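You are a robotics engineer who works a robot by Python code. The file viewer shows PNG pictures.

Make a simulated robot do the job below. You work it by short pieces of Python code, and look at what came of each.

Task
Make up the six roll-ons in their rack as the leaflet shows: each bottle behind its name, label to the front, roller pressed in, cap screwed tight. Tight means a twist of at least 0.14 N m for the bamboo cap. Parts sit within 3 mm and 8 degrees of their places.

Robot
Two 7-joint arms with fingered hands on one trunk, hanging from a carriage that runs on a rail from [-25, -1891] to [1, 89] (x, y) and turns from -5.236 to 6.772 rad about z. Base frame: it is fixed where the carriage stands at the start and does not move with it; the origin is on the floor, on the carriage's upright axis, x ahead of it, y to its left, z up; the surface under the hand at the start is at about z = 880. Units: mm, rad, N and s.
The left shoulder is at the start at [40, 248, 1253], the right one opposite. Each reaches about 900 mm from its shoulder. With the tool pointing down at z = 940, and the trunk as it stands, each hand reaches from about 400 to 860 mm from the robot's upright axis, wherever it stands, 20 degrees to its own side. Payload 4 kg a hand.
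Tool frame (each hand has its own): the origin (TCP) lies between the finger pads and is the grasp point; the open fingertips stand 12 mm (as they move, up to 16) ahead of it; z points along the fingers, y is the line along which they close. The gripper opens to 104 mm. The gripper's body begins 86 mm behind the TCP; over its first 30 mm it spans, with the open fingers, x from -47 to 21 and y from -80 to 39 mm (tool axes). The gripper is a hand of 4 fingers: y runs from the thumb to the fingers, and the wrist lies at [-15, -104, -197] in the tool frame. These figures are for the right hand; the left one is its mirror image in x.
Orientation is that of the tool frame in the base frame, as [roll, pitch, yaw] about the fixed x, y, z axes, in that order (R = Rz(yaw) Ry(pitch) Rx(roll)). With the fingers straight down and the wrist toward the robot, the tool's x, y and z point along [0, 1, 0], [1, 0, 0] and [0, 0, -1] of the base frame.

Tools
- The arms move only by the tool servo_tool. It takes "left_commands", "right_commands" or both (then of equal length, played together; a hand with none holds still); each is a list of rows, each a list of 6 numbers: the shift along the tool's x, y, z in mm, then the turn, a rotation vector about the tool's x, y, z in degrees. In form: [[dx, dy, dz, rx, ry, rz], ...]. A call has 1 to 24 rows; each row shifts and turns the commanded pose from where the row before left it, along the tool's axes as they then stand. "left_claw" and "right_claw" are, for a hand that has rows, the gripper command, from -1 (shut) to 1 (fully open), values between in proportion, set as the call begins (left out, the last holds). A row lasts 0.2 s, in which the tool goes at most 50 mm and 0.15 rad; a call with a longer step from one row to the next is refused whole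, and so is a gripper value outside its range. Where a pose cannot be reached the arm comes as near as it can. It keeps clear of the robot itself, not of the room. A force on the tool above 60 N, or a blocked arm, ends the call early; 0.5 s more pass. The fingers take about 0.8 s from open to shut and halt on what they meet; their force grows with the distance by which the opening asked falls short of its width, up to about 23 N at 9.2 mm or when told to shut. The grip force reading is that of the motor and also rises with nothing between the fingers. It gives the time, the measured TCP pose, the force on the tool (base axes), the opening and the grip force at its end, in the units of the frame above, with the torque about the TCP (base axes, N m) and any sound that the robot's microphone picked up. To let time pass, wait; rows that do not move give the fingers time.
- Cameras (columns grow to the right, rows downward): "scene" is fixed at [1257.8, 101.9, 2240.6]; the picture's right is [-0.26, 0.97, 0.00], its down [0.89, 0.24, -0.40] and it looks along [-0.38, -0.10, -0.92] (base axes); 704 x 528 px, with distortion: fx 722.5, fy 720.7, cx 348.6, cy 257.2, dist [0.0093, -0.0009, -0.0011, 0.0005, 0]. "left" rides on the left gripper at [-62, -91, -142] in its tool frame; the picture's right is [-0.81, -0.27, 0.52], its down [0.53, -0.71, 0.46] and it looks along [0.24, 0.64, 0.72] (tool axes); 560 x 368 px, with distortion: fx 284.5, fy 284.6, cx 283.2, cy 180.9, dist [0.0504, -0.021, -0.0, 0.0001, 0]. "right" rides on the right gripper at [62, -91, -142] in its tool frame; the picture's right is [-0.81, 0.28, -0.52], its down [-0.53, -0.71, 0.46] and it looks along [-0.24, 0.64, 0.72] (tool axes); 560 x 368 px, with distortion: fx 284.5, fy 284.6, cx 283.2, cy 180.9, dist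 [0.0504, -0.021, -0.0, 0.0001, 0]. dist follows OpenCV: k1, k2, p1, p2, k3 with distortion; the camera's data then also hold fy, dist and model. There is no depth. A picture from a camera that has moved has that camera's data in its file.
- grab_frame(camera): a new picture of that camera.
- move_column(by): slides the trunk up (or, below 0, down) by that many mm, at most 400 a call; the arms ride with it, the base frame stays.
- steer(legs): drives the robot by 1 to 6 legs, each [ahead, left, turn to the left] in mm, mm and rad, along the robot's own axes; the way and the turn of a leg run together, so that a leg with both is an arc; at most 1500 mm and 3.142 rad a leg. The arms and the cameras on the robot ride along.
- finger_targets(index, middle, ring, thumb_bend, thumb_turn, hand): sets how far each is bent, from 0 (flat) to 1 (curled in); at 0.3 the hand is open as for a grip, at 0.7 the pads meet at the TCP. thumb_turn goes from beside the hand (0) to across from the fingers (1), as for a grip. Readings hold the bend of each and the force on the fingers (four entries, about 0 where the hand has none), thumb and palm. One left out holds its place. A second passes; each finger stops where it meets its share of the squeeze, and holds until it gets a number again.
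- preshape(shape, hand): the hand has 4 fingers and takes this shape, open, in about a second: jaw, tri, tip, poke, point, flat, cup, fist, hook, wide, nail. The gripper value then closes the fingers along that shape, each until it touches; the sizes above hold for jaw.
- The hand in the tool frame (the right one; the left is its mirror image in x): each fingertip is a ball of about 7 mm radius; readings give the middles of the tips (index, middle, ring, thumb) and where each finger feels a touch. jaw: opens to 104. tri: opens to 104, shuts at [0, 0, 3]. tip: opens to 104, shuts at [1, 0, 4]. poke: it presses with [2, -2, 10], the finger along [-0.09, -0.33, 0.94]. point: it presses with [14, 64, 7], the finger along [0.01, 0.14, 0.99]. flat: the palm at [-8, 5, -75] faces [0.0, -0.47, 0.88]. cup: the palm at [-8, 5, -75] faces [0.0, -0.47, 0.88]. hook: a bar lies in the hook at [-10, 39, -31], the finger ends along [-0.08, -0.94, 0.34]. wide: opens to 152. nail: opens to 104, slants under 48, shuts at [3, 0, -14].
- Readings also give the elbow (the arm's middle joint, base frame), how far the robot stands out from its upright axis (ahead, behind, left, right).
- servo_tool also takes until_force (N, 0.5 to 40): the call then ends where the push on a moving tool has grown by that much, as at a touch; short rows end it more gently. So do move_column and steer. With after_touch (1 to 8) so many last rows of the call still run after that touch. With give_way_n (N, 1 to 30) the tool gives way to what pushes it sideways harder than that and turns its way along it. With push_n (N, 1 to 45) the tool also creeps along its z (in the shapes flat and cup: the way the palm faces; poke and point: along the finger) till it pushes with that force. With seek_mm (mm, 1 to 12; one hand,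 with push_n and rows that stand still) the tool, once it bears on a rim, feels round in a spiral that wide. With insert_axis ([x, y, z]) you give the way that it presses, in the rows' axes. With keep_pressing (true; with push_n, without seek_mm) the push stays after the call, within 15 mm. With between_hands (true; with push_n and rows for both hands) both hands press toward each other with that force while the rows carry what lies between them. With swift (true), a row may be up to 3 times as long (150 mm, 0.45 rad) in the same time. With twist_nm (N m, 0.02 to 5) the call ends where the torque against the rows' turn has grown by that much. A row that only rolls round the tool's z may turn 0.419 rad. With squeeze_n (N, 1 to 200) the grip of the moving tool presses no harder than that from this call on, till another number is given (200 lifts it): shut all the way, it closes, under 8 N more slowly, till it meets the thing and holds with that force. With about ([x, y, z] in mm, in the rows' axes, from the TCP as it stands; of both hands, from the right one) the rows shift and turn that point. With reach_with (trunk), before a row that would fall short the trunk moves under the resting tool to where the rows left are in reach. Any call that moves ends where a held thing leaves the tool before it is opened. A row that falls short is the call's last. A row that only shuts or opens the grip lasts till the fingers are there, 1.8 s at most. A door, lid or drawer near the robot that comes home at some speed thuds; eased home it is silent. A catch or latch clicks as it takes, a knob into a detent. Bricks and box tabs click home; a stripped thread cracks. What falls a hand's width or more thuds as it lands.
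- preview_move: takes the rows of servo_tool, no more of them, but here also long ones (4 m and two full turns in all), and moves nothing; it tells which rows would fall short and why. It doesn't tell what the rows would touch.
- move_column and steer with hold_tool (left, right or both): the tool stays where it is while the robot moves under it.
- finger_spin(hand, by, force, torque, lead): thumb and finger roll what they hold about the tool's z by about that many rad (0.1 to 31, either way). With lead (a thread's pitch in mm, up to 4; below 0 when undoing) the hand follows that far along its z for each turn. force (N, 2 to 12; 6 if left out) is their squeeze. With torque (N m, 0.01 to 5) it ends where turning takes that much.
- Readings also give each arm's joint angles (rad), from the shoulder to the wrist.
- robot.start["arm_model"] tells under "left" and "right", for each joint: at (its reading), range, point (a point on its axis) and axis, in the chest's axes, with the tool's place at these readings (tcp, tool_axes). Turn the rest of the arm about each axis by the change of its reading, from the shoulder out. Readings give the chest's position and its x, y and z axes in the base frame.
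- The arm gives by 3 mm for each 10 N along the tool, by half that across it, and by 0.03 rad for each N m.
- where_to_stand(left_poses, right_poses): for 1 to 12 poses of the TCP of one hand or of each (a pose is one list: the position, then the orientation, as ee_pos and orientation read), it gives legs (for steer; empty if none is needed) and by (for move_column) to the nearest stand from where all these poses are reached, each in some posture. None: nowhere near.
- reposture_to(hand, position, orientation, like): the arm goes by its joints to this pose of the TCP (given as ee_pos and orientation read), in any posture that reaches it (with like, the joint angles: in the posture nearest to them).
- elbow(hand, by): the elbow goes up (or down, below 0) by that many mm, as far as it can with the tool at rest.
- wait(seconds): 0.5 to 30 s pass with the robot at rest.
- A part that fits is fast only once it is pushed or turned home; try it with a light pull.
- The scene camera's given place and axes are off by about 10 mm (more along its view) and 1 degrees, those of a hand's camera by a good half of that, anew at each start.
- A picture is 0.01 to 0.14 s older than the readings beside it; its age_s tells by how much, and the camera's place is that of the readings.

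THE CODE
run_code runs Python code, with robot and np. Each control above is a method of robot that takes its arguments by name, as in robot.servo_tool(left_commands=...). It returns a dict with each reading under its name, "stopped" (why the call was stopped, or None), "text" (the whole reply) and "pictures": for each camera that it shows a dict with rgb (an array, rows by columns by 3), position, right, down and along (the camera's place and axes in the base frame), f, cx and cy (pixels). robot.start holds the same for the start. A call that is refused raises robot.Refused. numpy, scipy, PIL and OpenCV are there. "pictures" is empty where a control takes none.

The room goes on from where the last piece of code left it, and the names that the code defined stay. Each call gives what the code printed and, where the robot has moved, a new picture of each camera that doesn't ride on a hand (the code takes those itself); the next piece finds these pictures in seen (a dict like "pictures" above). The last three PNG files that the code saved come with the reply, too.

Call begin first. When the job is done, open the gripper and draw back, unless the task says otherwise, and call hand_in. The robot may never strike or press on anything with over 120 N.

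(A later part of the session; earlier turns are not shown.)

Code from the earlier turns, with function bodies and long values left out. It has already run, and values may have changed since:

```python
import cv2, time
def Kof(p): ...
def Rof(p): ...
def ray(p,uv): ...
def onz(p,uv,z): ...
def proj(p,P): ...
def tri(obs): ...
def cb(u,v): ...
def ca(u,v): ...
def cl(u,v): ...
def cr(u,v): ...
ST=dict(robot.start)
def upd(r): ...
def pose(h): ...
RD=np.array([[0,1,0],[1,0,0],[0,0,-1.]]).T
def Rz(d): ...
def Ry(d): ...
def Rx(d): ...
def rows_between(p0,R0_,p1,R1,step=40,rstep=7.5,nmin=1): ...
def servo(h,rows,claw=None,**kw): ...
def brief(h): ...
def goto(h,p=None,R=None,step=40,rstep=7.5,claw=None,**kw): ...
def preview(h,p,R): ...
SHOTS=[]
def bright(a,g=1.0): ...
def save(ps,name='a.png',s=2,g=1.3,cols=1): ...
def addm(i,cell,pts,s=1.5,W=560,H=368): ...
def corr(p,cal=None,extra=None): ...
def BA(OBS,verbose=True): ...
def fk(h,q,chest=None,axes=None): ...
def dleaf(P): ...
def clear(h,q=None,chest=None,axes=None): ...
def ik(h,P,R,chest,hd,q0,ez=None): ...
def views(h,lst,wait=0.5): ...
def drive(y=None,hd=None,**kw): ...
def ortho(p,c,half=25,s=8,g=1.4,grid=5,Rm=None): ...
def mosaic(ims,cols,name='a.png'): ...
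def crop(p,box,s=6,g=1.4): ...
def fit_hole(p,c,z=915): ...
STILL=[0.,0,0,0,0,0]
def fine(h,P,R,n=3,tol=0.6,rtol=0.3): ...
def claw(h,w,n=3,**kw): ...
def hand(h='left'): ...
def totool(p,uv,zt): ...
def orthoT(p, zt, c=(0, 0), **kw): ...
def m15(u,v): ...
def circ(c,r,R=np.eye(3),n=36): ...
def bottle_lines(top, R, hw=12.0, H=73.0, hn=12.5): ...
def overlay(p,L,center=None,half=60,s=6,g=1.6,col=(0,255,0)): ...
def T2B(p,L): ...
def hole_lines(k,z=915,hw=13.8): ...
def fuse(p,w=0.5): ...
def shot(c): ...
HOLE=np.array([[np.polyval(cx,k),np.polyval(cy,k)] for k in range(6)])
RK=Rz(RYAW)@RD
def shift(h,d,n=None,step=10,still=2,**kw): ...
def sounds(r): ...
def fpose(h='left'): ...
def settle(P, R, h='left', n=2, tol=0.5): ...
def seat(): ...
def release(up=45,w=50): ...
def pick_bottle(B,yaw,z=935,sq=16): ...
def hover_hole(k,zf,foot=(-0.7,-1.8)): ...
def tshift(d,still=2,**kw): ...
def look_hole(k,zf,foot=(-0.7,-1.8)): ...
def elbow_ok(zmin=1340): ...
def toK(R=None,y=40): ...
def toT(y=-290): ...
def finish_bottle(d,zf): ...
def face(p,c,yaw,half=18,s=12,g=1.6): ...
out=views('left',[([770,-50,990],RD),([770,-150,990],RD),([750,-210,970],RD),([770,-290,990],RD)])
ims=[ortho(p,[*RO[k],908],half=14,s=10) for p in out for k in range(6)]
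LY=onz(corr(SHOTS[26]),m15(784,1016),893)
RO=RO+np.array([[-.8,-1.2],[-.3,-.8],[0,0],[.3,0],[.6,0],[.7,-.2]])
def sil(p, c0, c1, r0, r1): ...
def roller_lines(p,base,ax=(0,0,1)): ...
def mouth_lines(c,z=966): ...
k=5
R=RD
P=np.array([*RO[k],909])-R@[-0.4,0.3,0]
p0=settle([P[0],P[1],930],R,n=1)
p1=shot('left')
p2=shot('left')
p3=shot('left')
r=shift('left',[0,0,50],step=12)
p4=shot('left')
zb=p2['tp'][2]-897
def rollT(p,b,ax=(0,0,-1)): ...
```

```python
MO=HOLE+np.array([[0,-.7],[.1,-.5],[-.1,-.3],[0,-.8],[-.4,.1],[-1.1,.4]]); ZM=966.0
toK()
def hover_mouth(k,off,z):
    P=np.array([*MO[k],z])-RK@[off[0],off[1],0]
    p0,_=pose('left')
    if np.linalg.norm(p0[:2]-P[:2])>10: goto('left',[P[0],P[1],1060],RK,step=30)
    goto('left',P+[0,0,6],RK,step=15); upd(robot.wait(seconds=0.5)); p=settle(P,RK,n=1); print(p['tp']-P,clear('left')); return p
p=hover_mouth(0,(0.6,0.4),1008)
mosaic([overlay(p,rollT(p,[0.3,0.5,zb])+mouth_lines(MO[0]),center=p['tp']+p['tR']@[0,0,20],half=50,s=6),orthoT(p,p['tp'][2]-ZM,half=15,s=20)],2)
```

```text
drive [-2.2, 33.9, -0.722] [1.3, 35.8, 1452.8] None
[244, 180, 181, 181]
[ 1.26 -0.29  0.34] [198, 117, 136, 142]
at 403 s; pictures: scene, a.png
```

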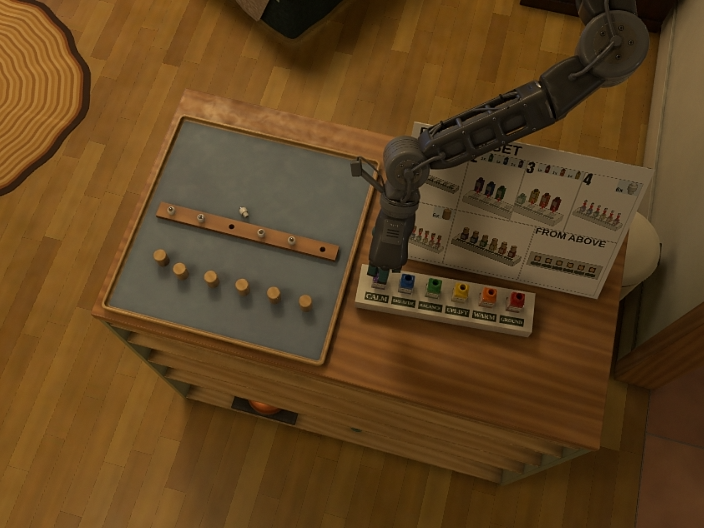

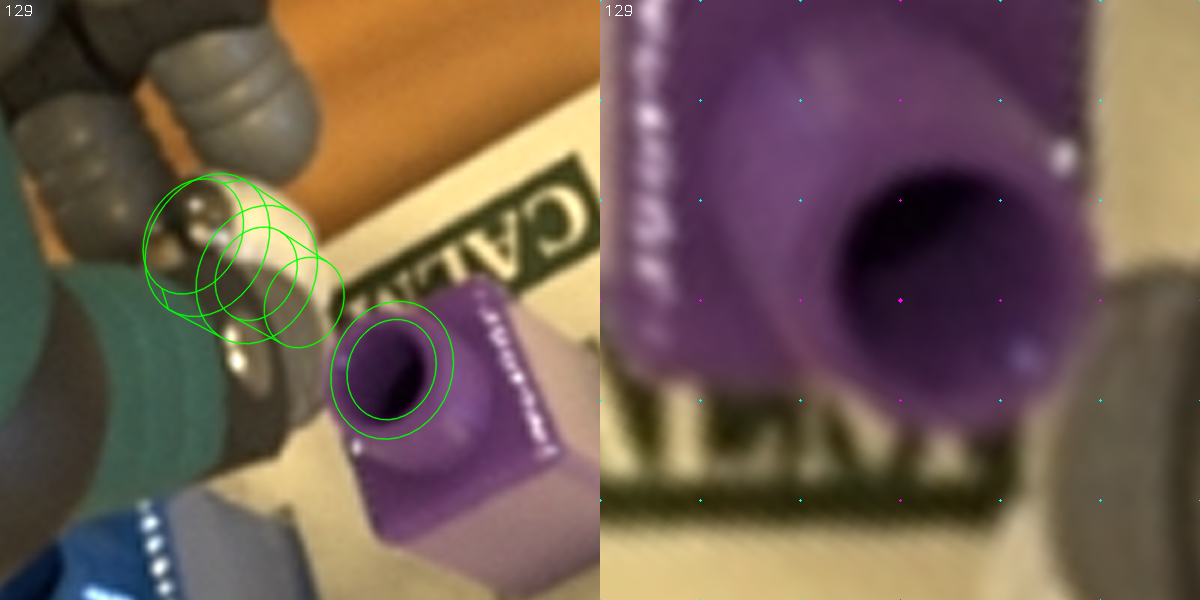

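```python
def look_mouth(k,b=(0.3,0.5)):
    p=shot('left'); print(p['tp'],'base z',p['tp'][2]-zb)
    return [overlay(p,rollT(p,[*b,zb])+mouth_lines(MO[k]),center=p['tp']+p['tR']@[0,0,20],half=50,s=5),orthoT(p,p['tp'][2]-ZM,half=15,s=500/30)[:500,:500]]
def msize(ims,n=500): return [cv2.resize(i,(n,n)) for i in ims]
servo('left',[[0.5,-0.43,3,0,0,0]]*3+[STILL]*2); ims=look_mouth(0)
r=shift('left',[0,0,-24],step=1.2,until_force=3); brief('left'); print(sounds(r)); hand(); ims+=look_mouth(0)
mosaic(msize(ims),2)
```

```text
[769.54  52.56 998.21] base z 986.7183799832758
left p [771.1  50.1 977.4] rpy [3.14, 0.002, 1.642] F [0.1, -0.2, 1.2] T [0.02, 0.03, -0.02] w 11.2 g 12.1 elb [465.1, 314.3, 1315.9] stop stopped in row 22 (left hand): the force on the tool changed by as much as was asked; the commanded pose now lies on the row's line, as far along as the tool got
["left joints allow a turn about the tool's z of: [0.698, -1.396]", 'heard: snap', "stopped in row 22 (left hand): the force on the tool changed by as much as was asked; the commanded pose now lies on the row's line, as far along as the tool got"]
w 11.2 g 12.1 ff [3.1, 5.7, 0.1, 0.1, 9.0, 0.1] tips [[-7.6, 10.3, 2.0], [10.5, 8.1, 2.8], [24.6, -2.9, -65.9], [-0.1, -11.4, 2.2]]
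[771.52  50.67 977.48] base z 965.9812159108395
at 408 s; pictures: scene, a.png
```

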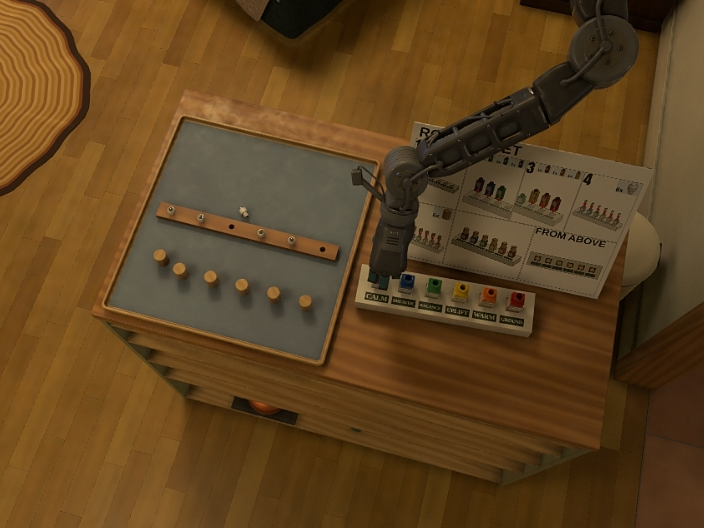

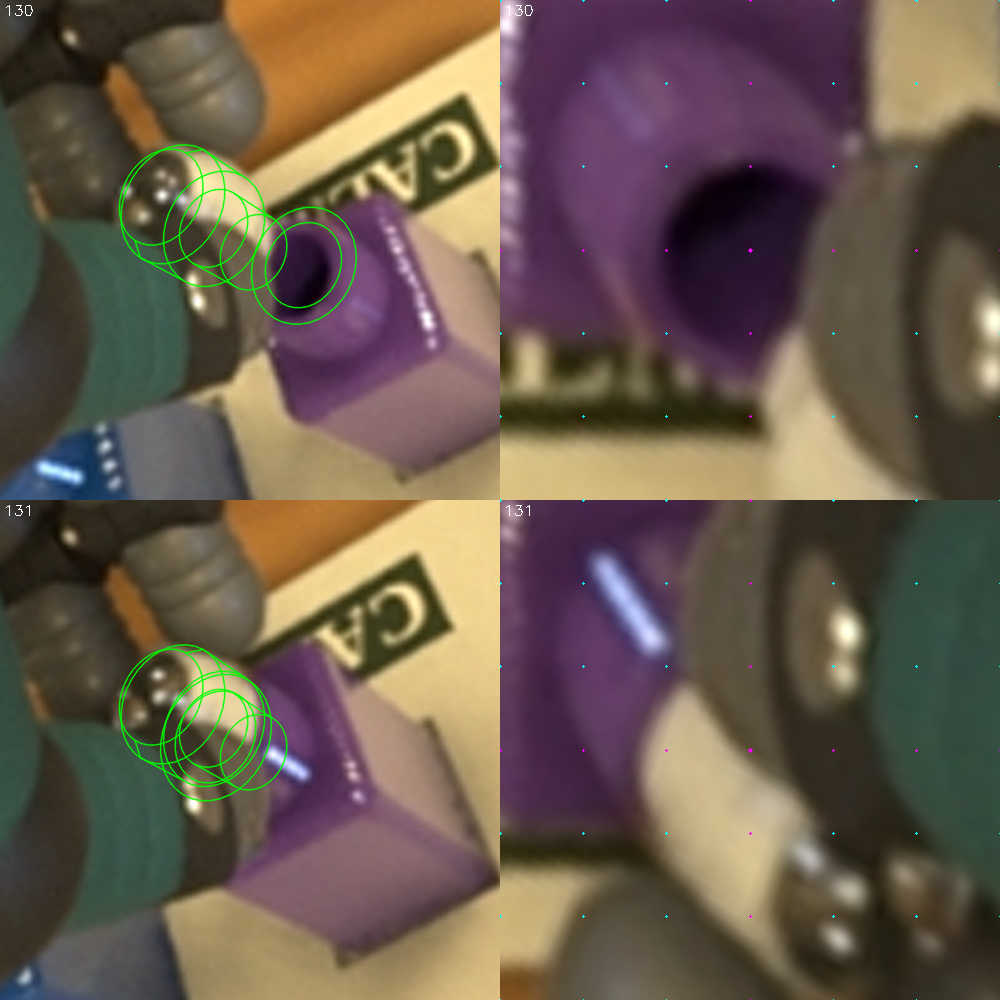

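```python
r=servo('left',[STILL]*12,push_n=12); brief('left'); print(sounds(r)); hand(); pa=shot('left')
r=shift('left',[0,0,5],step=1); upd(robot.wait(seconds=0.5)); brief('left'); print(sounds(r)); pb=shot('left')
mosaic([overlay(x,[],center=x['tp']+x['tR']@[0,0,25],half=55,s=6) for x in (pa,pb)],2)
print(pa['tp'],pb['tp'])
```

```text
left p [773.1  50.  976.1] rpy [3.134, 0.004, 1.643] F [-1.3, 0.8, 10.3] T [0.03, 0.0, 0.01] w 11.8 g 12.2 elb [464.7, 311.7, 1316.1] stop None
["left joints allow a turn about the tool's z of: [0.698, -1.396]"]
w 11.8 g 12.2 ff [2.9, 9.4, 0.0, 0.1, 11.0, 0.0] tips [[-8.1, 8.4, 2.0], [10.5, 8.1, 2.8], [24.6, -2.9, -65.9], [0.3, -11.9, 2.1]]
left p [771.4  52.2 977.4] rpy [3.137, 0.003, 1.644] F [-0.1, 0.0, 3.5] T [-0.02, -0.01, 0.03] w 9.9 g 12.2 elb [467.5, 311.4, 1318.4] stop None
["left joints allow a turn about the tool's z of: [0.698, -1.571]"]
[773.5   50.22 976.19] [771.69  51.26 977.28]
at 413 s; pictures: scene, a.png
```

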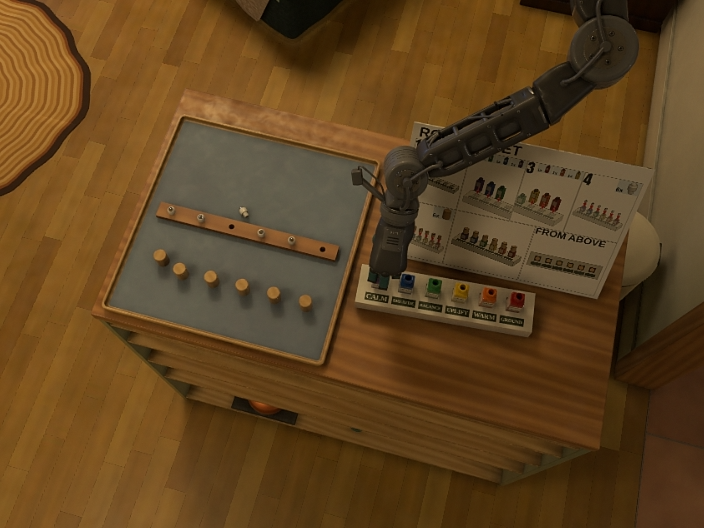

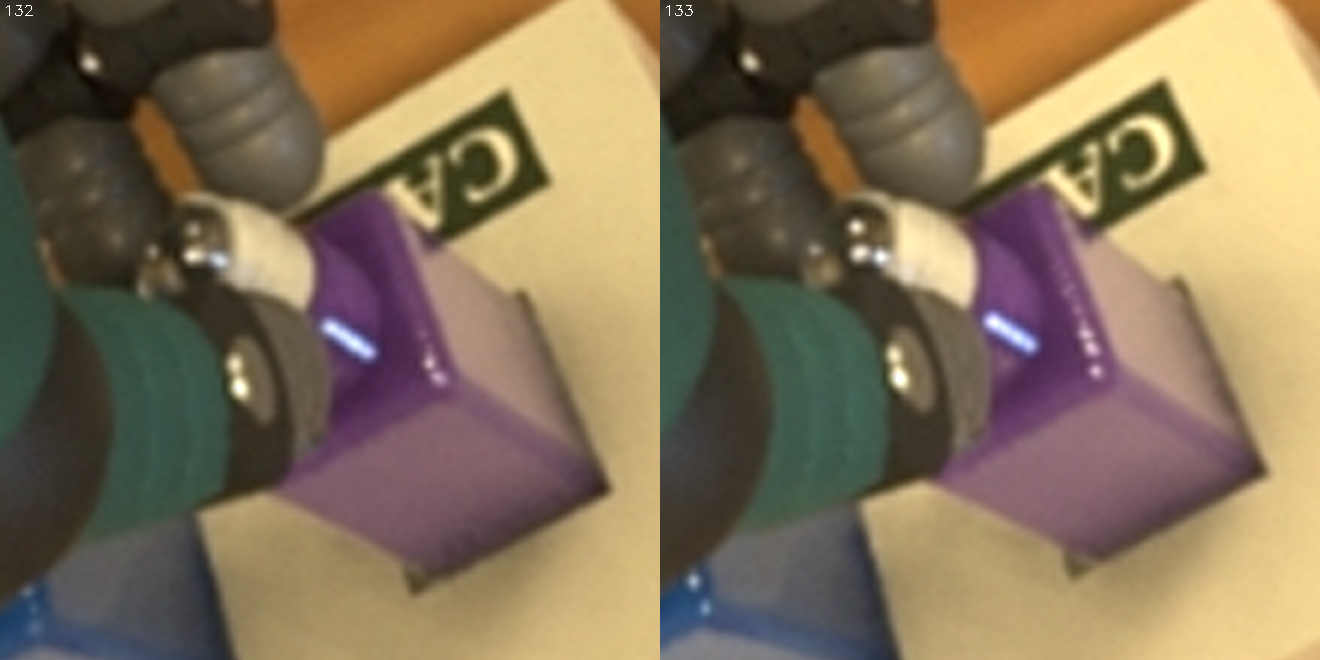

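```python
r=shift('left',[0,0,7],step=1); upd(robot.wait(seconds=1)); brief('left'); print(sounds(r)); pc=shot('left')
mosaic([overlay(x,[],center=x['tp']+x['tR']@[0,0,25],half=55,s=6) for x in (pb,pc)],2)
print(pb['tp'],pc['tp'])
```

```text
left p [770.9  50.4 981.2] rpy [3.139, 0.002, 1.644] F [-0.6, 0.2, -0.4] T [0.02, 0.03, 0.03] w 9.6 g 12.1 elb [468.3, 316.8, 1318.7] stop None
["left joints allow a turn about the tool's z of: [0.698, -1.571]"]
[771.69  51.26 977.28] [770.78  50.58 981.51]
at 416 s; pictures: scene, a.png
```

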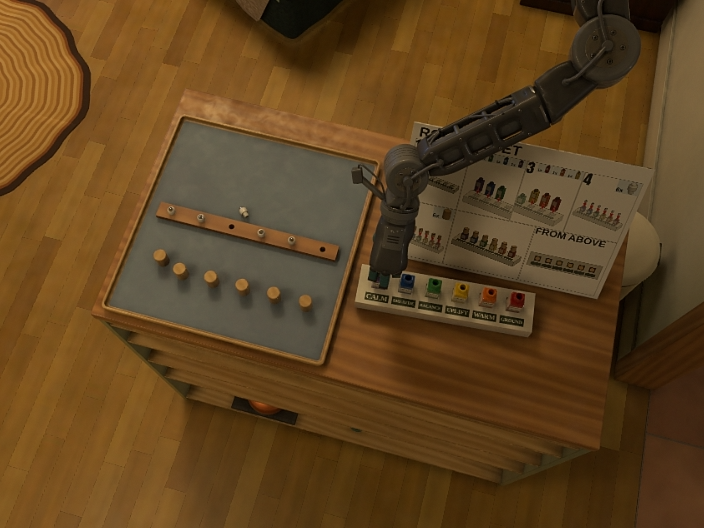

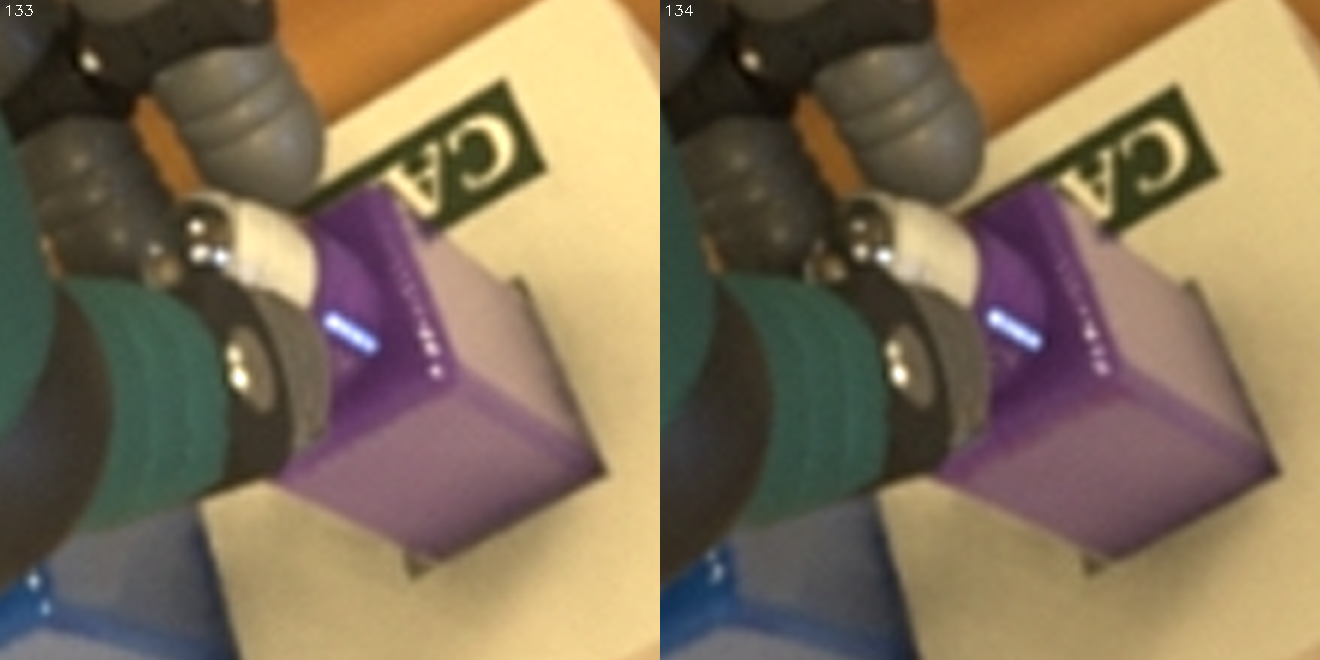

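```python
r=shift('left',[0,0,-10],step=1,until_force=3); brief('left'); print(r['stopped'])
pr=release(up=35,w=36)
mosaic([overlay(pr,roller_lines(pr,[*MO[0],ZM])[:7],center=[*MO[0],955],half=50,s=6)],1,'b.png')
def pick_roller(j,R=RD,off=(0.2,1.0)):
    P=np.array([*RO[j],909])-R@[off[0],off[1],0]
    goto('left',[P[0],P[1],1000],R); goto('left',[P[0],P[1],930],R,step=15); upd(robot.wait(seconds=0.5)); p0=settle([P[0],P[1],928],R,n=1)
    r=shift('left',[0,0,P[2]-p0['tp'][2]],step=2,until_force=2.5); p1=shot('left'); print(p1['tp']-P,clear('left'),r['stopped'])
    r=claw('left',0,n=6,squeeze_n=12); hand(); brief('left'); p2=shot('left')
    shift('left',[0,0,16],step=2); r=shift('left',[0,0,50],step=12); p4=shot('left'); hand()
    zb=p2['tp'][2]-897; print('zb',zb)
    mosaic([overlay(x,rollT(x,[0.3,0.5,zb]),center=x['tp']+x['tR']@[0,0,8],half=35,s=6) for x in (p1,p2,p4)],3,'c.png')
    return zb
toT(); zb=pick_roller(4)
toK(); p=hover_mouth(1,(0.3,0.5),1004); mosaic(msize(look_mouth(1)),2)
```

```text
left p [771.2  50.1 976.8] rpy [3.139, 0.002, 1.644] F [-0.7, 0.6, 1.3] T [-0.01, 0.02, 0.01] w 9.7 g 12.2 elb [467.1, 312.8, 1317.9] stop stopped in row 8 (left hand): the force on the tool changed by as much as was asked; the commanded pose now lies on the row's line, as far along as the tool got
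stopped in row 8 (left hand): the force on the tool changed by as much as was asked; the commanded pose now lies on the row's line, as far along as the tool got
drive [-5.0, -285.5, -0.725] [-3.4, -284.1, 1452.1] None
[ 1.96 -0.62 -0.45] [224, 115, 184, 186] None
w 5.7 g 11.8 ff [5.6, 6.6, 0.1, 0.1, 12.8, 0.1] tips [[-8.9, 5.8, 4.0], [7.8, 7.6, 4.0], [24.6, -7.3, -63.6], [1.0, -14.3, 2.7]]
left p [ 724.  -141.2  908.7] rpy [3.136, -0.004, 1.568] F [-1.4, 0.3, 2.7] T [0.0, 0.05, -0.01] w 5.7 g 11.8 elb [431.5, 61.4, 1339.2] stop None
w 4.9 g 8.5 ff [3.7, 5.0, 0.0, 0.1, 7.9, 0.0] tips [[-8.9, 5.8, 4.0], [9.4, 8.2, 3.8], [25.9, -4.2, -66.3], [-1.2, -13.9, 2.6]]
zb 11.599947401625968
drive [1.0, 35.2, -0.723] [0.1, 38.4, 1450.8] None
[240, 178, 182, 182]
[-0.75  0.68  2.17] [218, 117, 132, 138]
[ 766.24  103.5  1006.17] base z 994.5714360189854
at 448 s; pictures: scene, b.png, c.png, a.png
```

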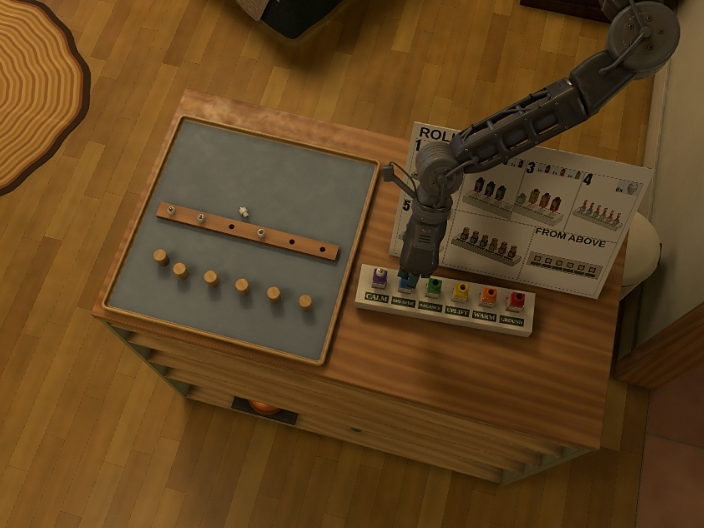

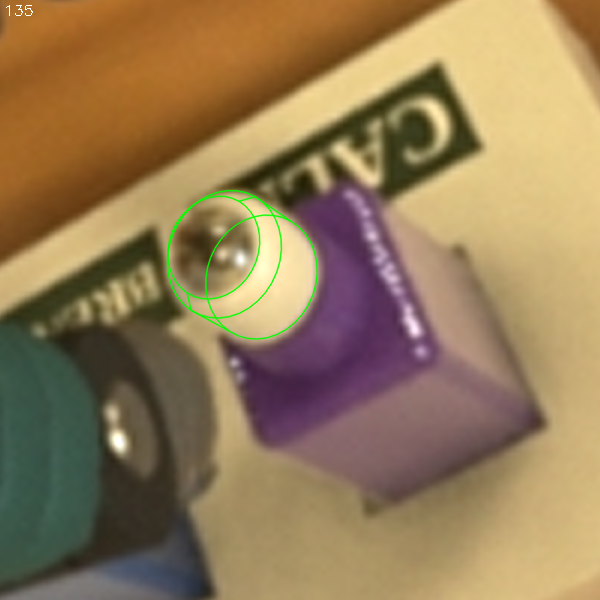

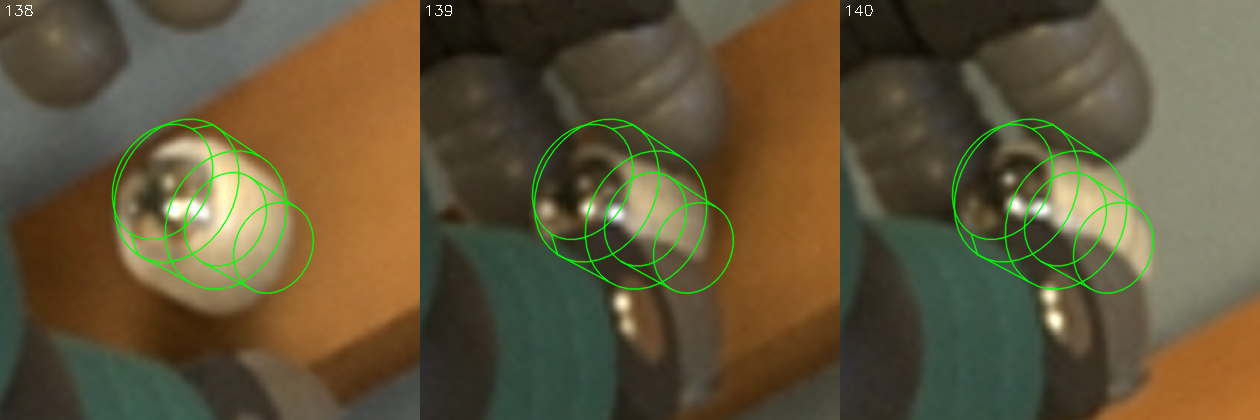

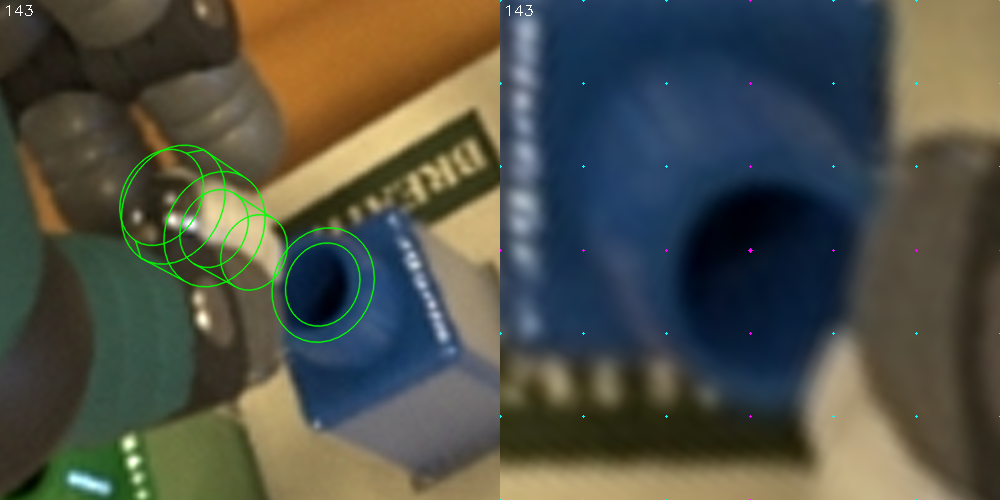

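```python
zb=13.0; hand()
servo('left',[[0.1,1.3,2,0,0,0]]*3+[STILL]*2); mosaic(msize(look_mouth(1,(1,-2.2))),2)
```

```text
w 5.5 g 8.7 ff [4.9, 6.7, 0.1, 0.0, 8.1, 0.1] tips [[-8.9, 5.8, 4.0], [7.3, 7.3, 3.7], [25.9, -4.2, -66.3], [0.8, -14.3, 3.0]]
[769.99 102.53 999.57] base z 986.5717816510048
at 449 s; pictures: scene, a.png
```

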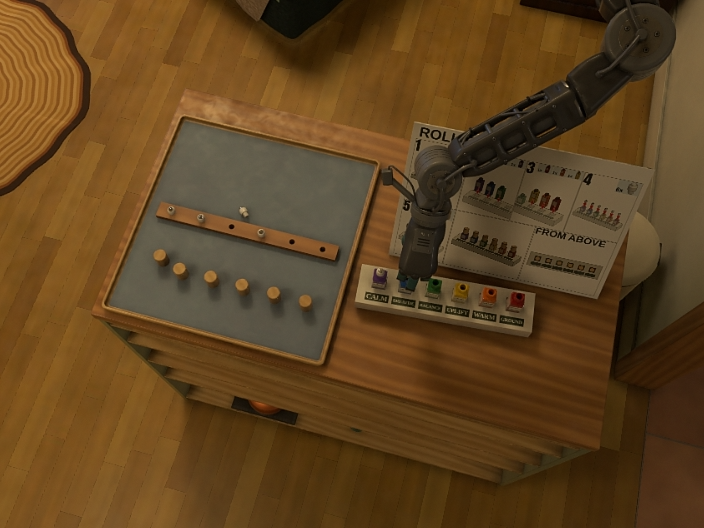

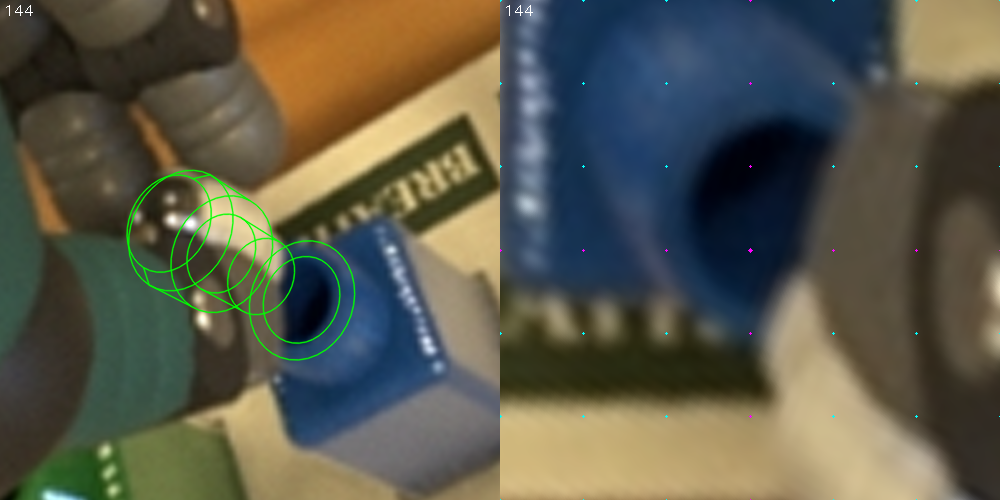

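```python
zb=12.2
def insert_roller(k,d,b):
    if np.hypot(*d)>0.1: servo('left',[[d[0]/2,d[1]/2,1.5,0,0,0]]*2+[STILL]*2)
    ims=look_mouth(k,b)
    r=shift('left',[0,0,-26],step=1.2,until_force=3); brief('left'); print(sounds(r)); hand(); ims+=look_mouth(k,b)
    mosaic(msize(ims),2); return r
r=insert_roller(1,(1.1,-0.4),(0.7,-1.6))
```

```text
[769.38 102.86 996.88] base z 984.6785013594299
left p [770.7 102.8 978.2] rpy [-3.139, 0.002, 1.634] F [-0.2, -0.7, 1.1] T [-0.03, -0.01, 0.01] w 5.0 g 10.5 elb [456.7, 351.9, 1333.7] stop stopped in row 19 (left hand): the force on the tool changed by as much as was asked; the commanded pose now lies on the row's line, as far along as the tool got
["left joints allow a turn about the tool's z of: [0.524, -1.745]", 'heard: snap', "stopped in row 19 (left hand): the force on the tool changed by as much as was asked; the commanded pose now lies on the row's line, as far along as the tool got"]
w 5.0 g 10.5 ff [4.0, 6.1, 0.0, 0.0, 9.5, 0.0] tips [[-8.9, 5.8, 4.0], [8.8, 8.4, 2.8], [25.9, -4.2, -66.3], [0.3, -14.0, 3.1]]
[770.31 103.36 977.69] base z 965.4933449397379
at 455 s; pictures: scene, a.png
```

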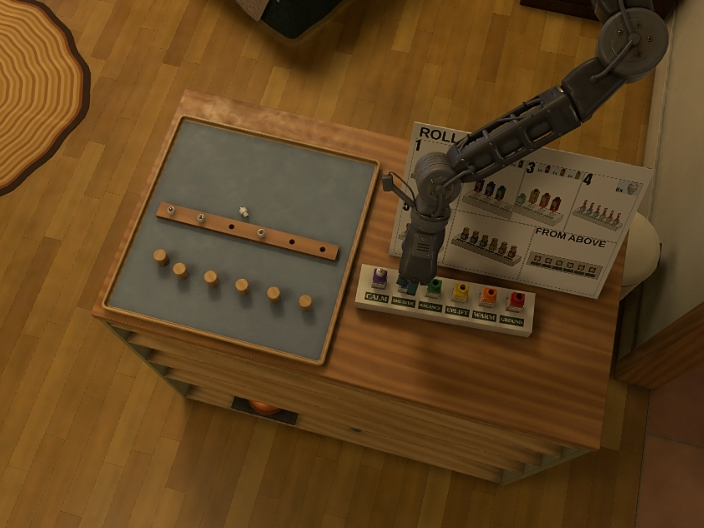

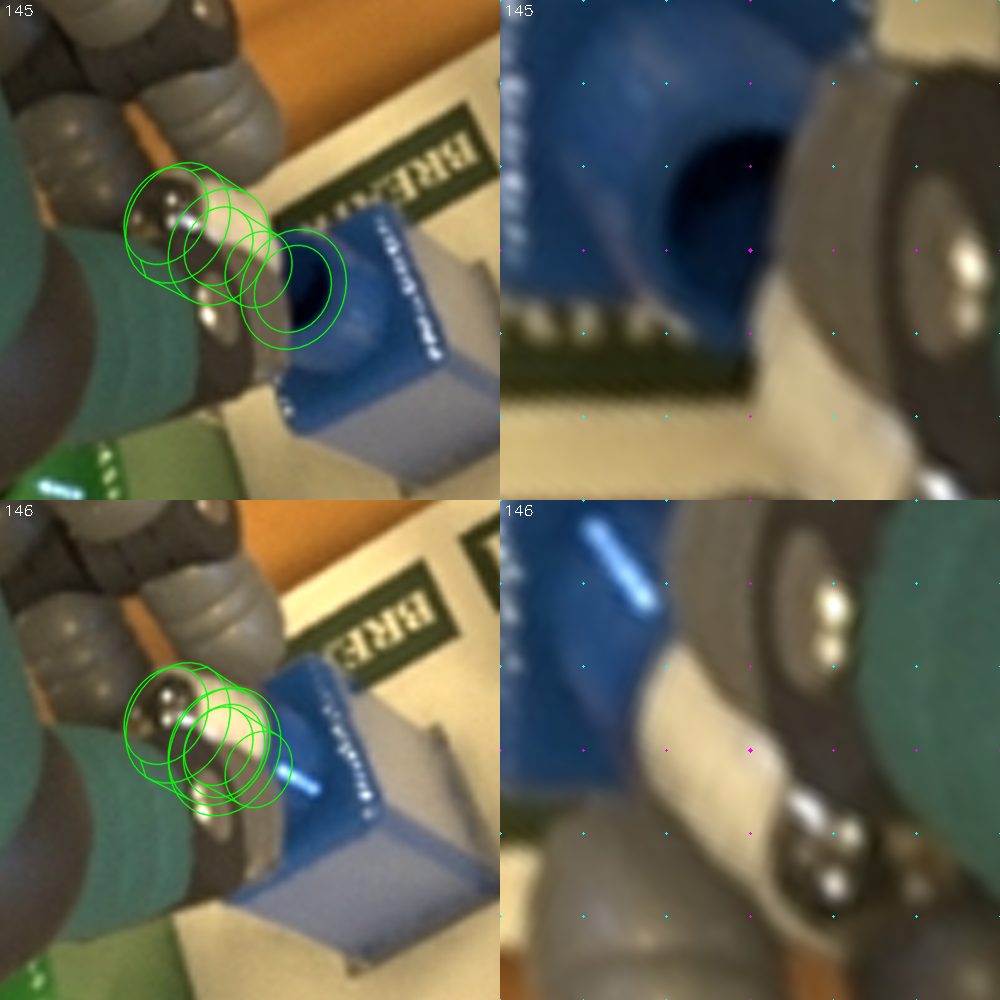

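```python
def unload(tol=1.5):
    for i in range(8):
        upd(robot.wait(seconds=0.5)); fz=ST['left_ft_force'][2]
        if fz<tol: break
        shift('left',[0,0,max(1,fz*0.55)],step=1.5)
def finish_roller(k):
    r=servo('left',[STILL]*10,push_n=9); brief('left'); print(sounds(r)); unload(); brief('left')
    pr=release(up=35,w=36)
    mosaic([overlay(pr,roller_lines(pr,[*MO[k],ZM])[:7],center=[*MO[k],955],half=45,s=5)],1,'b.png')
def pick_roller(j,R=RD,off=(0.2,0.8),c=None):
    c=RO[j] if c is None else c
    P=np.array([*c,909])-R@[off[0],off[1],0]
    goto('left',[P[0],P[1],1000],R); goto('left',[P[0],P[1],930],R,step=15); upd(robot.wait(seconds=0.5)); p0=settle([P[0],P[1],922],R,n=1)
    r=shift('left',[*(0.7*(P-p0['tp'])[:2]),P[2]-p0['tp'][2]],step=2,until_force=2.5); p1=shot('left'); print(p1['tp']-P,clear('left'),r['stopped'])
    if np.linalg.norm((p1['tp']-P)[:2])>1.3: shift('left',[*(0.7*(P-p1['tp'])[:2]),0]); p1=shot('left'); print(p1['tp']-P)
    r=claw('left',0,n=6,squeeze_n=12); hand(); brief('left'); p2=shot('left')
    shift('left',[0,0,16],step=2); r=shift('left',[0,0,50],step=12); p4=shot('left'); hand()
    zb=p2['tp'][2]-897; print('zb',zb)
    mosaic([overlay(x,rollT(x,[0.3,0.5,zb]),center=x['tp']+x['tR']@[0,0,8],half=35,s=6) for x in (p1,p2,p4)],3,'c.png')
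    return zb
finish_roller(1)
toT(); zb=pick_roller(3)
toK(); p=hover_mouth(2,(0.3,0.0),1002); mosaic(msize(look_mouth(2)),2)
```

```text
left p [771.3 103.2 976.4] rpy [-3.141, 0.003, 1.636] F [-3.0, -1.0, 10.1] T [0.05, 0.02, -0.01] w 6.3 g 11.5 elb [457.3, 349.5, 1329.5] stop None
["left joints allow a turn about the tool's z of: [0.524, -1.571]"]
left p [771.4 105.2 977.7] rpy [-3.137, 0.002, 1.634] F [-0.5, 0.0, 0.6] T [0.0, -0.02, 0.0] w 7.0 g 8.3 elb [457.4, 351.9, 1333.2] stop None
drive [-5.9, -285.1, -0.723] [-3.5, -287.4, 1449.9] None
[ 0.48 -0.18  0.21] [199, 141, 246, 248] None
w 7.4 g 8.5 ff [4.0, 4.5, 0.0, 0.1, 7.2, 0.0] tips [[-7.9, 9.1, 3.7], [8.9, 9.8, 3.6], [25.0, -6.7, -62.9], [-0.6, -11.4, 3.7]]
left p [ 722.  -203.6  908.3] rpy [3.139, 0.0, 1.573] F [1.0, -0.6, -0.1] T [0.0, -0.03, 0.01] w 7.4 g 8.5 elb [438.3, 31.5, 1312.9] stop None
w 6.5 g 8.1 ff [3.7, 4.9, 0.0, 0.1, 7.1, 0.0] tips [[-8.5, 6.5, 4.0], [8.9, 9.8, 3.6], [24.9, -4.0, -65.7], [0.3, -12.4, 2.7]]
zb 12.006419643250183
drive [1.9, 45.0, -0.721] [1.1, 44.8, 1450.5] None
[238, 177, 181, 181]
[ 0.72 -0.78  0.65] [236, 116, 129, 135]
[ 764.53  154.18 1002.65] base z 990.6412271838444
at 487 s; pictures: scene, b.png, c.png, a.png
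```

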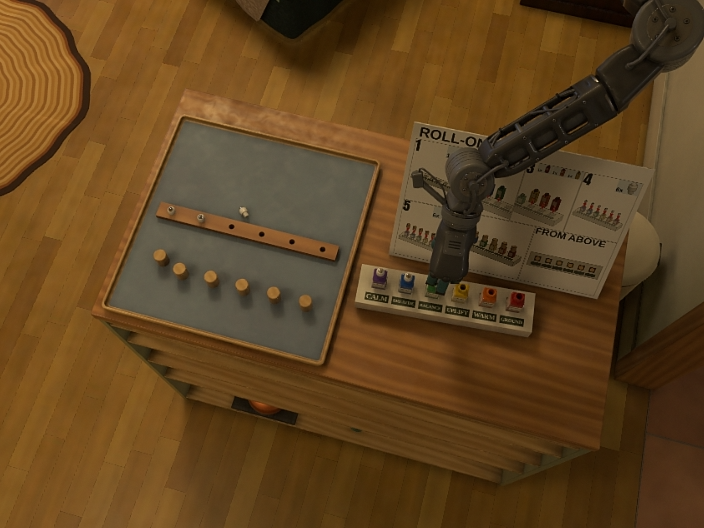

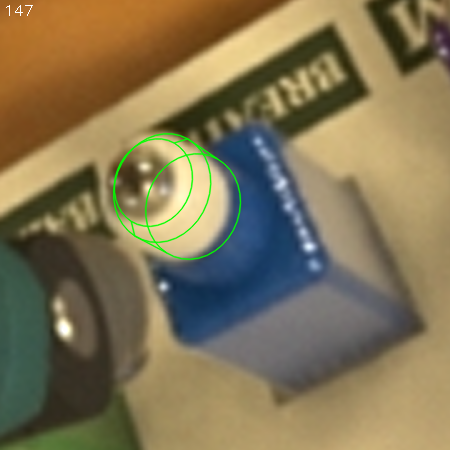

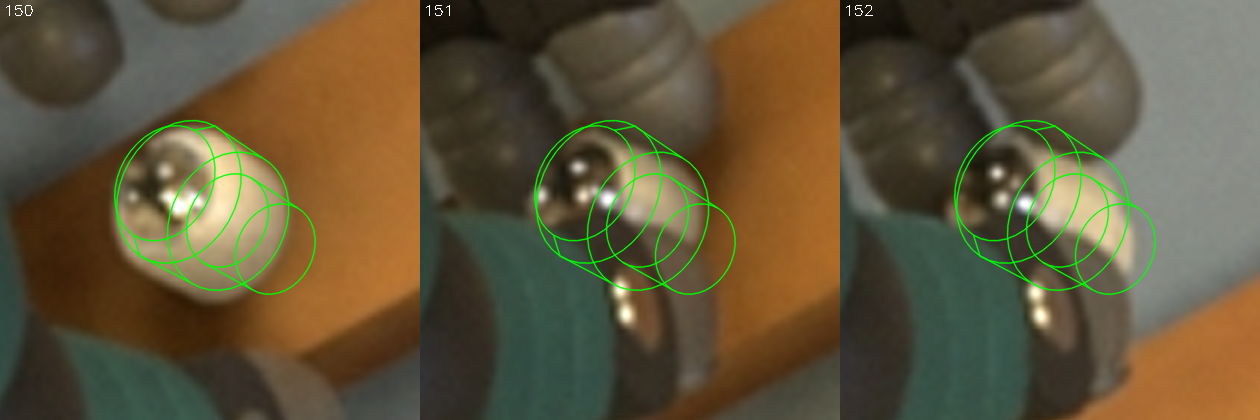

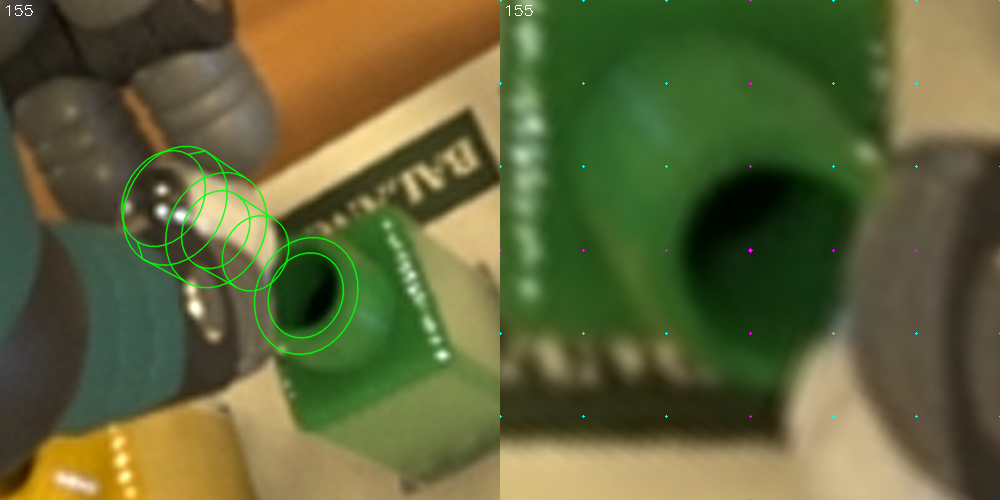

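```python
r=insert_roller(2,(0.3,0.7),(1.3,0.0))
if 'heard: snap' in r['text']:
    finish_roller(2)
    toT(); zb=pick_roller(1)
    toK(); p=hover_mouth(3,(0.8,0.0),1002); mosaic(msize(look_mouth(3)),2)
```

```text
[763.45 155.11 999.3 ] base z 987.2944455138098
left p [763.  153.3 978. ] rpy [-3.139, 0.0, 1.644] F [0.2, 0.8, 0.1] T [0.03, 0.0, 0.01] w 6.7 g 10.5 elb [447.8, 383.6, 1348.7] stop stopped in row 22 (left hand): the force on the tool changed by as much as was asked; the commanded pose now lies on the row's line, as far along as the tool got
["left joints allow a turn about the tool's z of: [0.524, -1.92]", 'heard: snap', "stopped in row 22 (left hand): the force on the tool changed by as much as was asked; the commanded pose now lies on the row's line, as far along as the tool got"]
w 6.7 g 10.5 ff [3.6, 5.0, 0.0, 0.0, 8.0, 0.0] tips [[-8.8, 6.6, 3.2], [8.6, 9.0, 3.9], [24.9, -4.0, -65.7], [0.3, -12.4, 2.7]]
[763.86 153.88 977.84] base z 965.8340659414566
left p [765.7 153.  977.1] rpy [3.139, 0.002, 1.644] F [-1.7, -0.5, 8.8] T [-0.01, -0.01, 0.01] w 7.1 g 11.9 elb [444.9, 382.8, 1347.6] stop None
["left joints allow a turn about the tool's z of: [0.524, -1.92]"]
left p [763.7 154.5 977.7] rpy [-3.14, 0.004, 1.644] F [0.1, 0.6, 0.8] T [-0.01, -0.02, 0.02] w 6.3 g 8.9 elb [447.0, 383.1, 1346.8] stop None
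drive [-3.7, -291.7, -0.723] [-4.2, -289.8, 1449.5] None
[-0.66  0.16  0.28] [186, 184, 373, 374] None
w 6.5 g 12.2 ff [5.3, 6.1, 0.0, 0.0, 10.9, 0.0] tips [[-8.8, 7.7, 4.6], [7.5, 10.0, 3.7], [24.8, -4.7, -64.0], [-0.4, -12.4, 3.5]]
left p [ 719.1 -331.6  908.7] rpy [-3.14, 0.0, 1.571] F [0.1, -0.7, -0.3] T [-0.01, -0.02, -0.02] w 6.5 g 12.2 elb [440.9, -47.6, 1259.2] stop None
w 6.7 g 12.1 ff [5.3, 5.6, 0.0, 0.0, 10.7, 0.1] tips [[-8.8, 7.7, 4.6], [9.4, 10.4, 4.2], [24.9, -2.7, -65.3], [-0.2, -12.3, 2.2]]
zb 12.323690939592552
drive [5.0, 39.7, -0.72] [1.3, 39.8, 1448.2] None
[229, 173, 181, 181]
[-0.52 -0.35  1.28] [263, 116, 127, 132]
[ 759.94  205.52 1003.28] base z 990.9537496824485
at 530 s; pictures: scene, b.png, c.png, a.png
```

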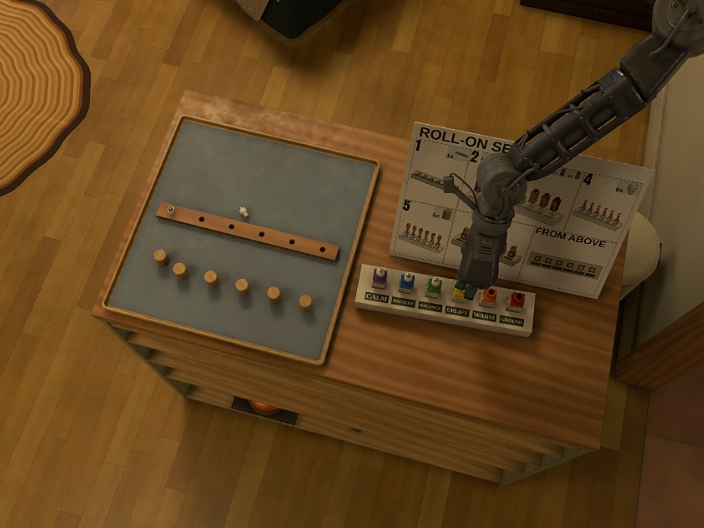

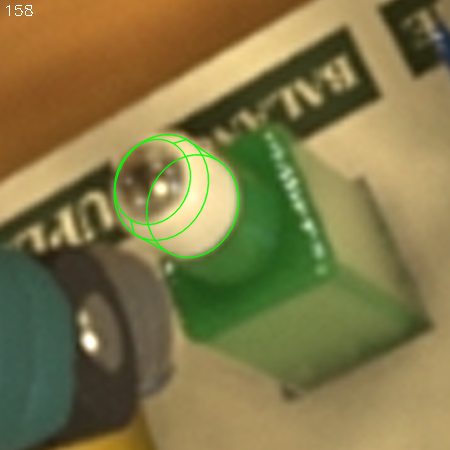

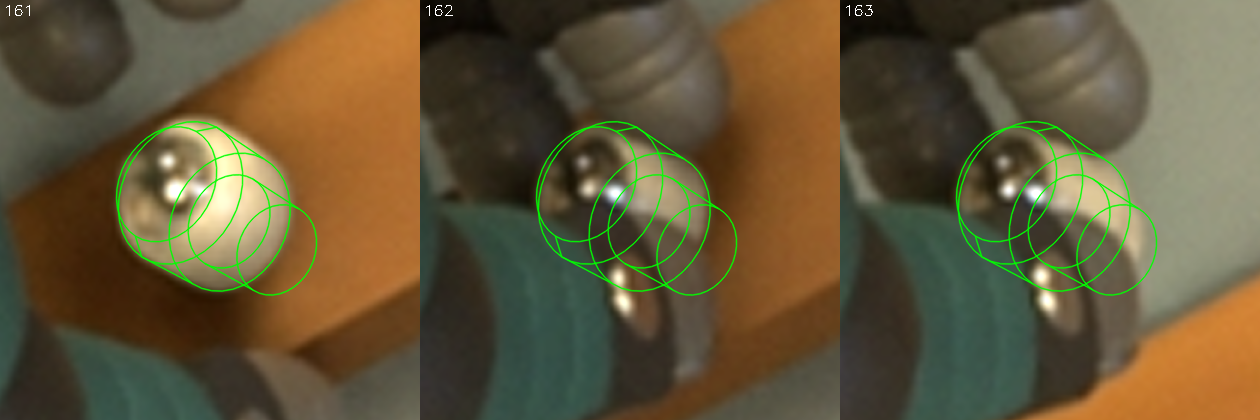

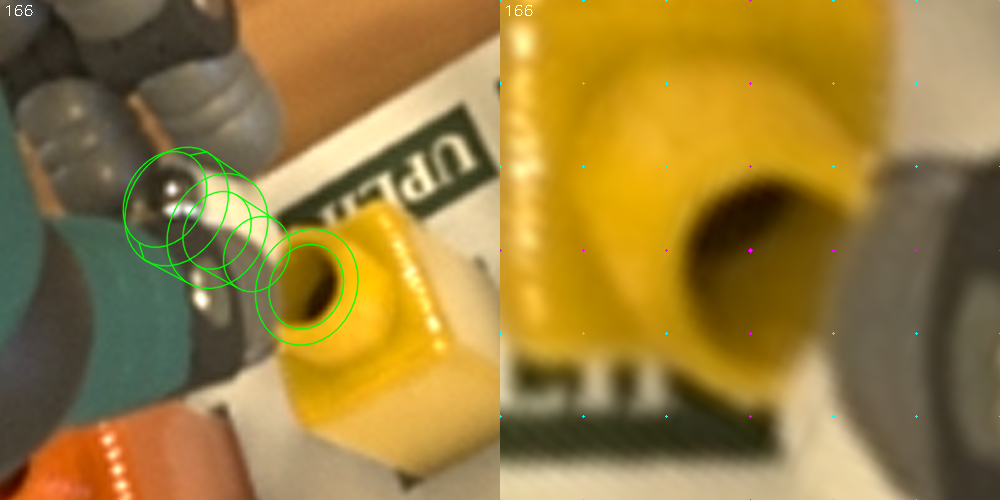

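```python
r=insert_roller(3,(1.6,0.9),(0.3,0.6))
if 'heard: snap' in r['text']:
    finish_roller(3)
    toT(-380); zb=pick_roller(0)
    goto('left',[740,-340,1060],RK); goto('left',[765,-330,1090],RK); elbow_ok(); drive(40); print(clear('left'))
    p=hover_mouth(4,(0.0,0.3),1002); mosaic(msize(look_mouth(4)),2)
```

```text
[761.33 206.78 999.37] base z 987.0510116749679
left p [760.9 207.7 978.6] rpy [-3.135, -0.006, 1.633] F [0.4, 0.0, 0.5] T [-0.02, 0.04, 0.01] w 5.4 g 12.2 elb [438.1, 406.9, 1373.1] stop stopped in row 20 (left hand): the force on the tool changed by as much as was asked; the commanded pose now lies on the row's line, as far along as the tool got
["left joints allow a turn about the tool's z of: [0.349, -2.094]", 'heard: snap', "stopped in row 20 (left hand): the force on the tool changed by as much as was asked; the commanded pose now lies on the row's line, as far along as the tool got"]
w 5.4 g 12.2 ff [7.1, 7.9, 0.0, 0.1, 11.5, 0.0] tips [[-8.8, 7.1, 3.8], [8.0, 9.0, 3.0], [24.9, -2.7, -65.3], [-0.5, -12.0, 2.7]]
[761.52 207.07 978.72] base z 966.4006806282056
left p [763.7 205.5 977.6] rpy [-3.136, -0.004, 1.634] F [-1.7, -0.6, 7.4] T [0.06, 0.01, -0.03] w 5.1 g 12.2 elb [435.9, 411.6, 1371.6] stop None
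["left joints allow a turn about the tool's z of: [0.349, -1.92]"]
left p [761.4 207.1 979. ] rpy [-3.133, -0.004, 1.632] F [-1.5, -0.6, -0.5] T [-0.01, 0.0, -0.01] w 6.4 g 11.7 elb [434.9, 406.9, 1370.7] stop None
drive [-3.6, -382.2, -0.727] [-4.3, -382.1, 1449.4] None
[0.75 0.18 0.04] [235, 235, 435, 437] None
w 8.1 g 8.0 ff [3.4, 3.5, 0.0, 0.0, 7.1, 0.0] tips [[-8.5, 10.0, 3.7], [9.0, 9.3, 4.2], [24.6, -5.1, -65.1], [-0.1, -12.4, 3.7]]
left p [ 719.4 -396.4  909.4] rpy [-3.139, 0.0, 1.569] F [0.3, -0.5, 0.5] T [-0.02, -0.01, 0.01] w 8.1 g 8.0 elb [434.4, -122.2, 1259.5] stop None
w 7.9 g 8.6 ff [5.5, 3.7, 0.0, 0.2, 6.5, 0.0] tips [[-8.5, 9.0, 3.6], [9.2, 8.8, 4.1], [25.0, -5.3, -66.2], [1.4, -11.7, 1.7]]
zb 12.249130472387378
drive [2.2, 43.5, -0.725] [0.9, 42.5, 1447.9] None
[230, 174, 181, 182]
[ 0.76 -0.18  0.86] [295, 115, 121, 128]
[ 756.98  259.28 1002.86] base z 990.6097549903418
at 571 s; pictures: scene, b.png, c.png, a.png
```

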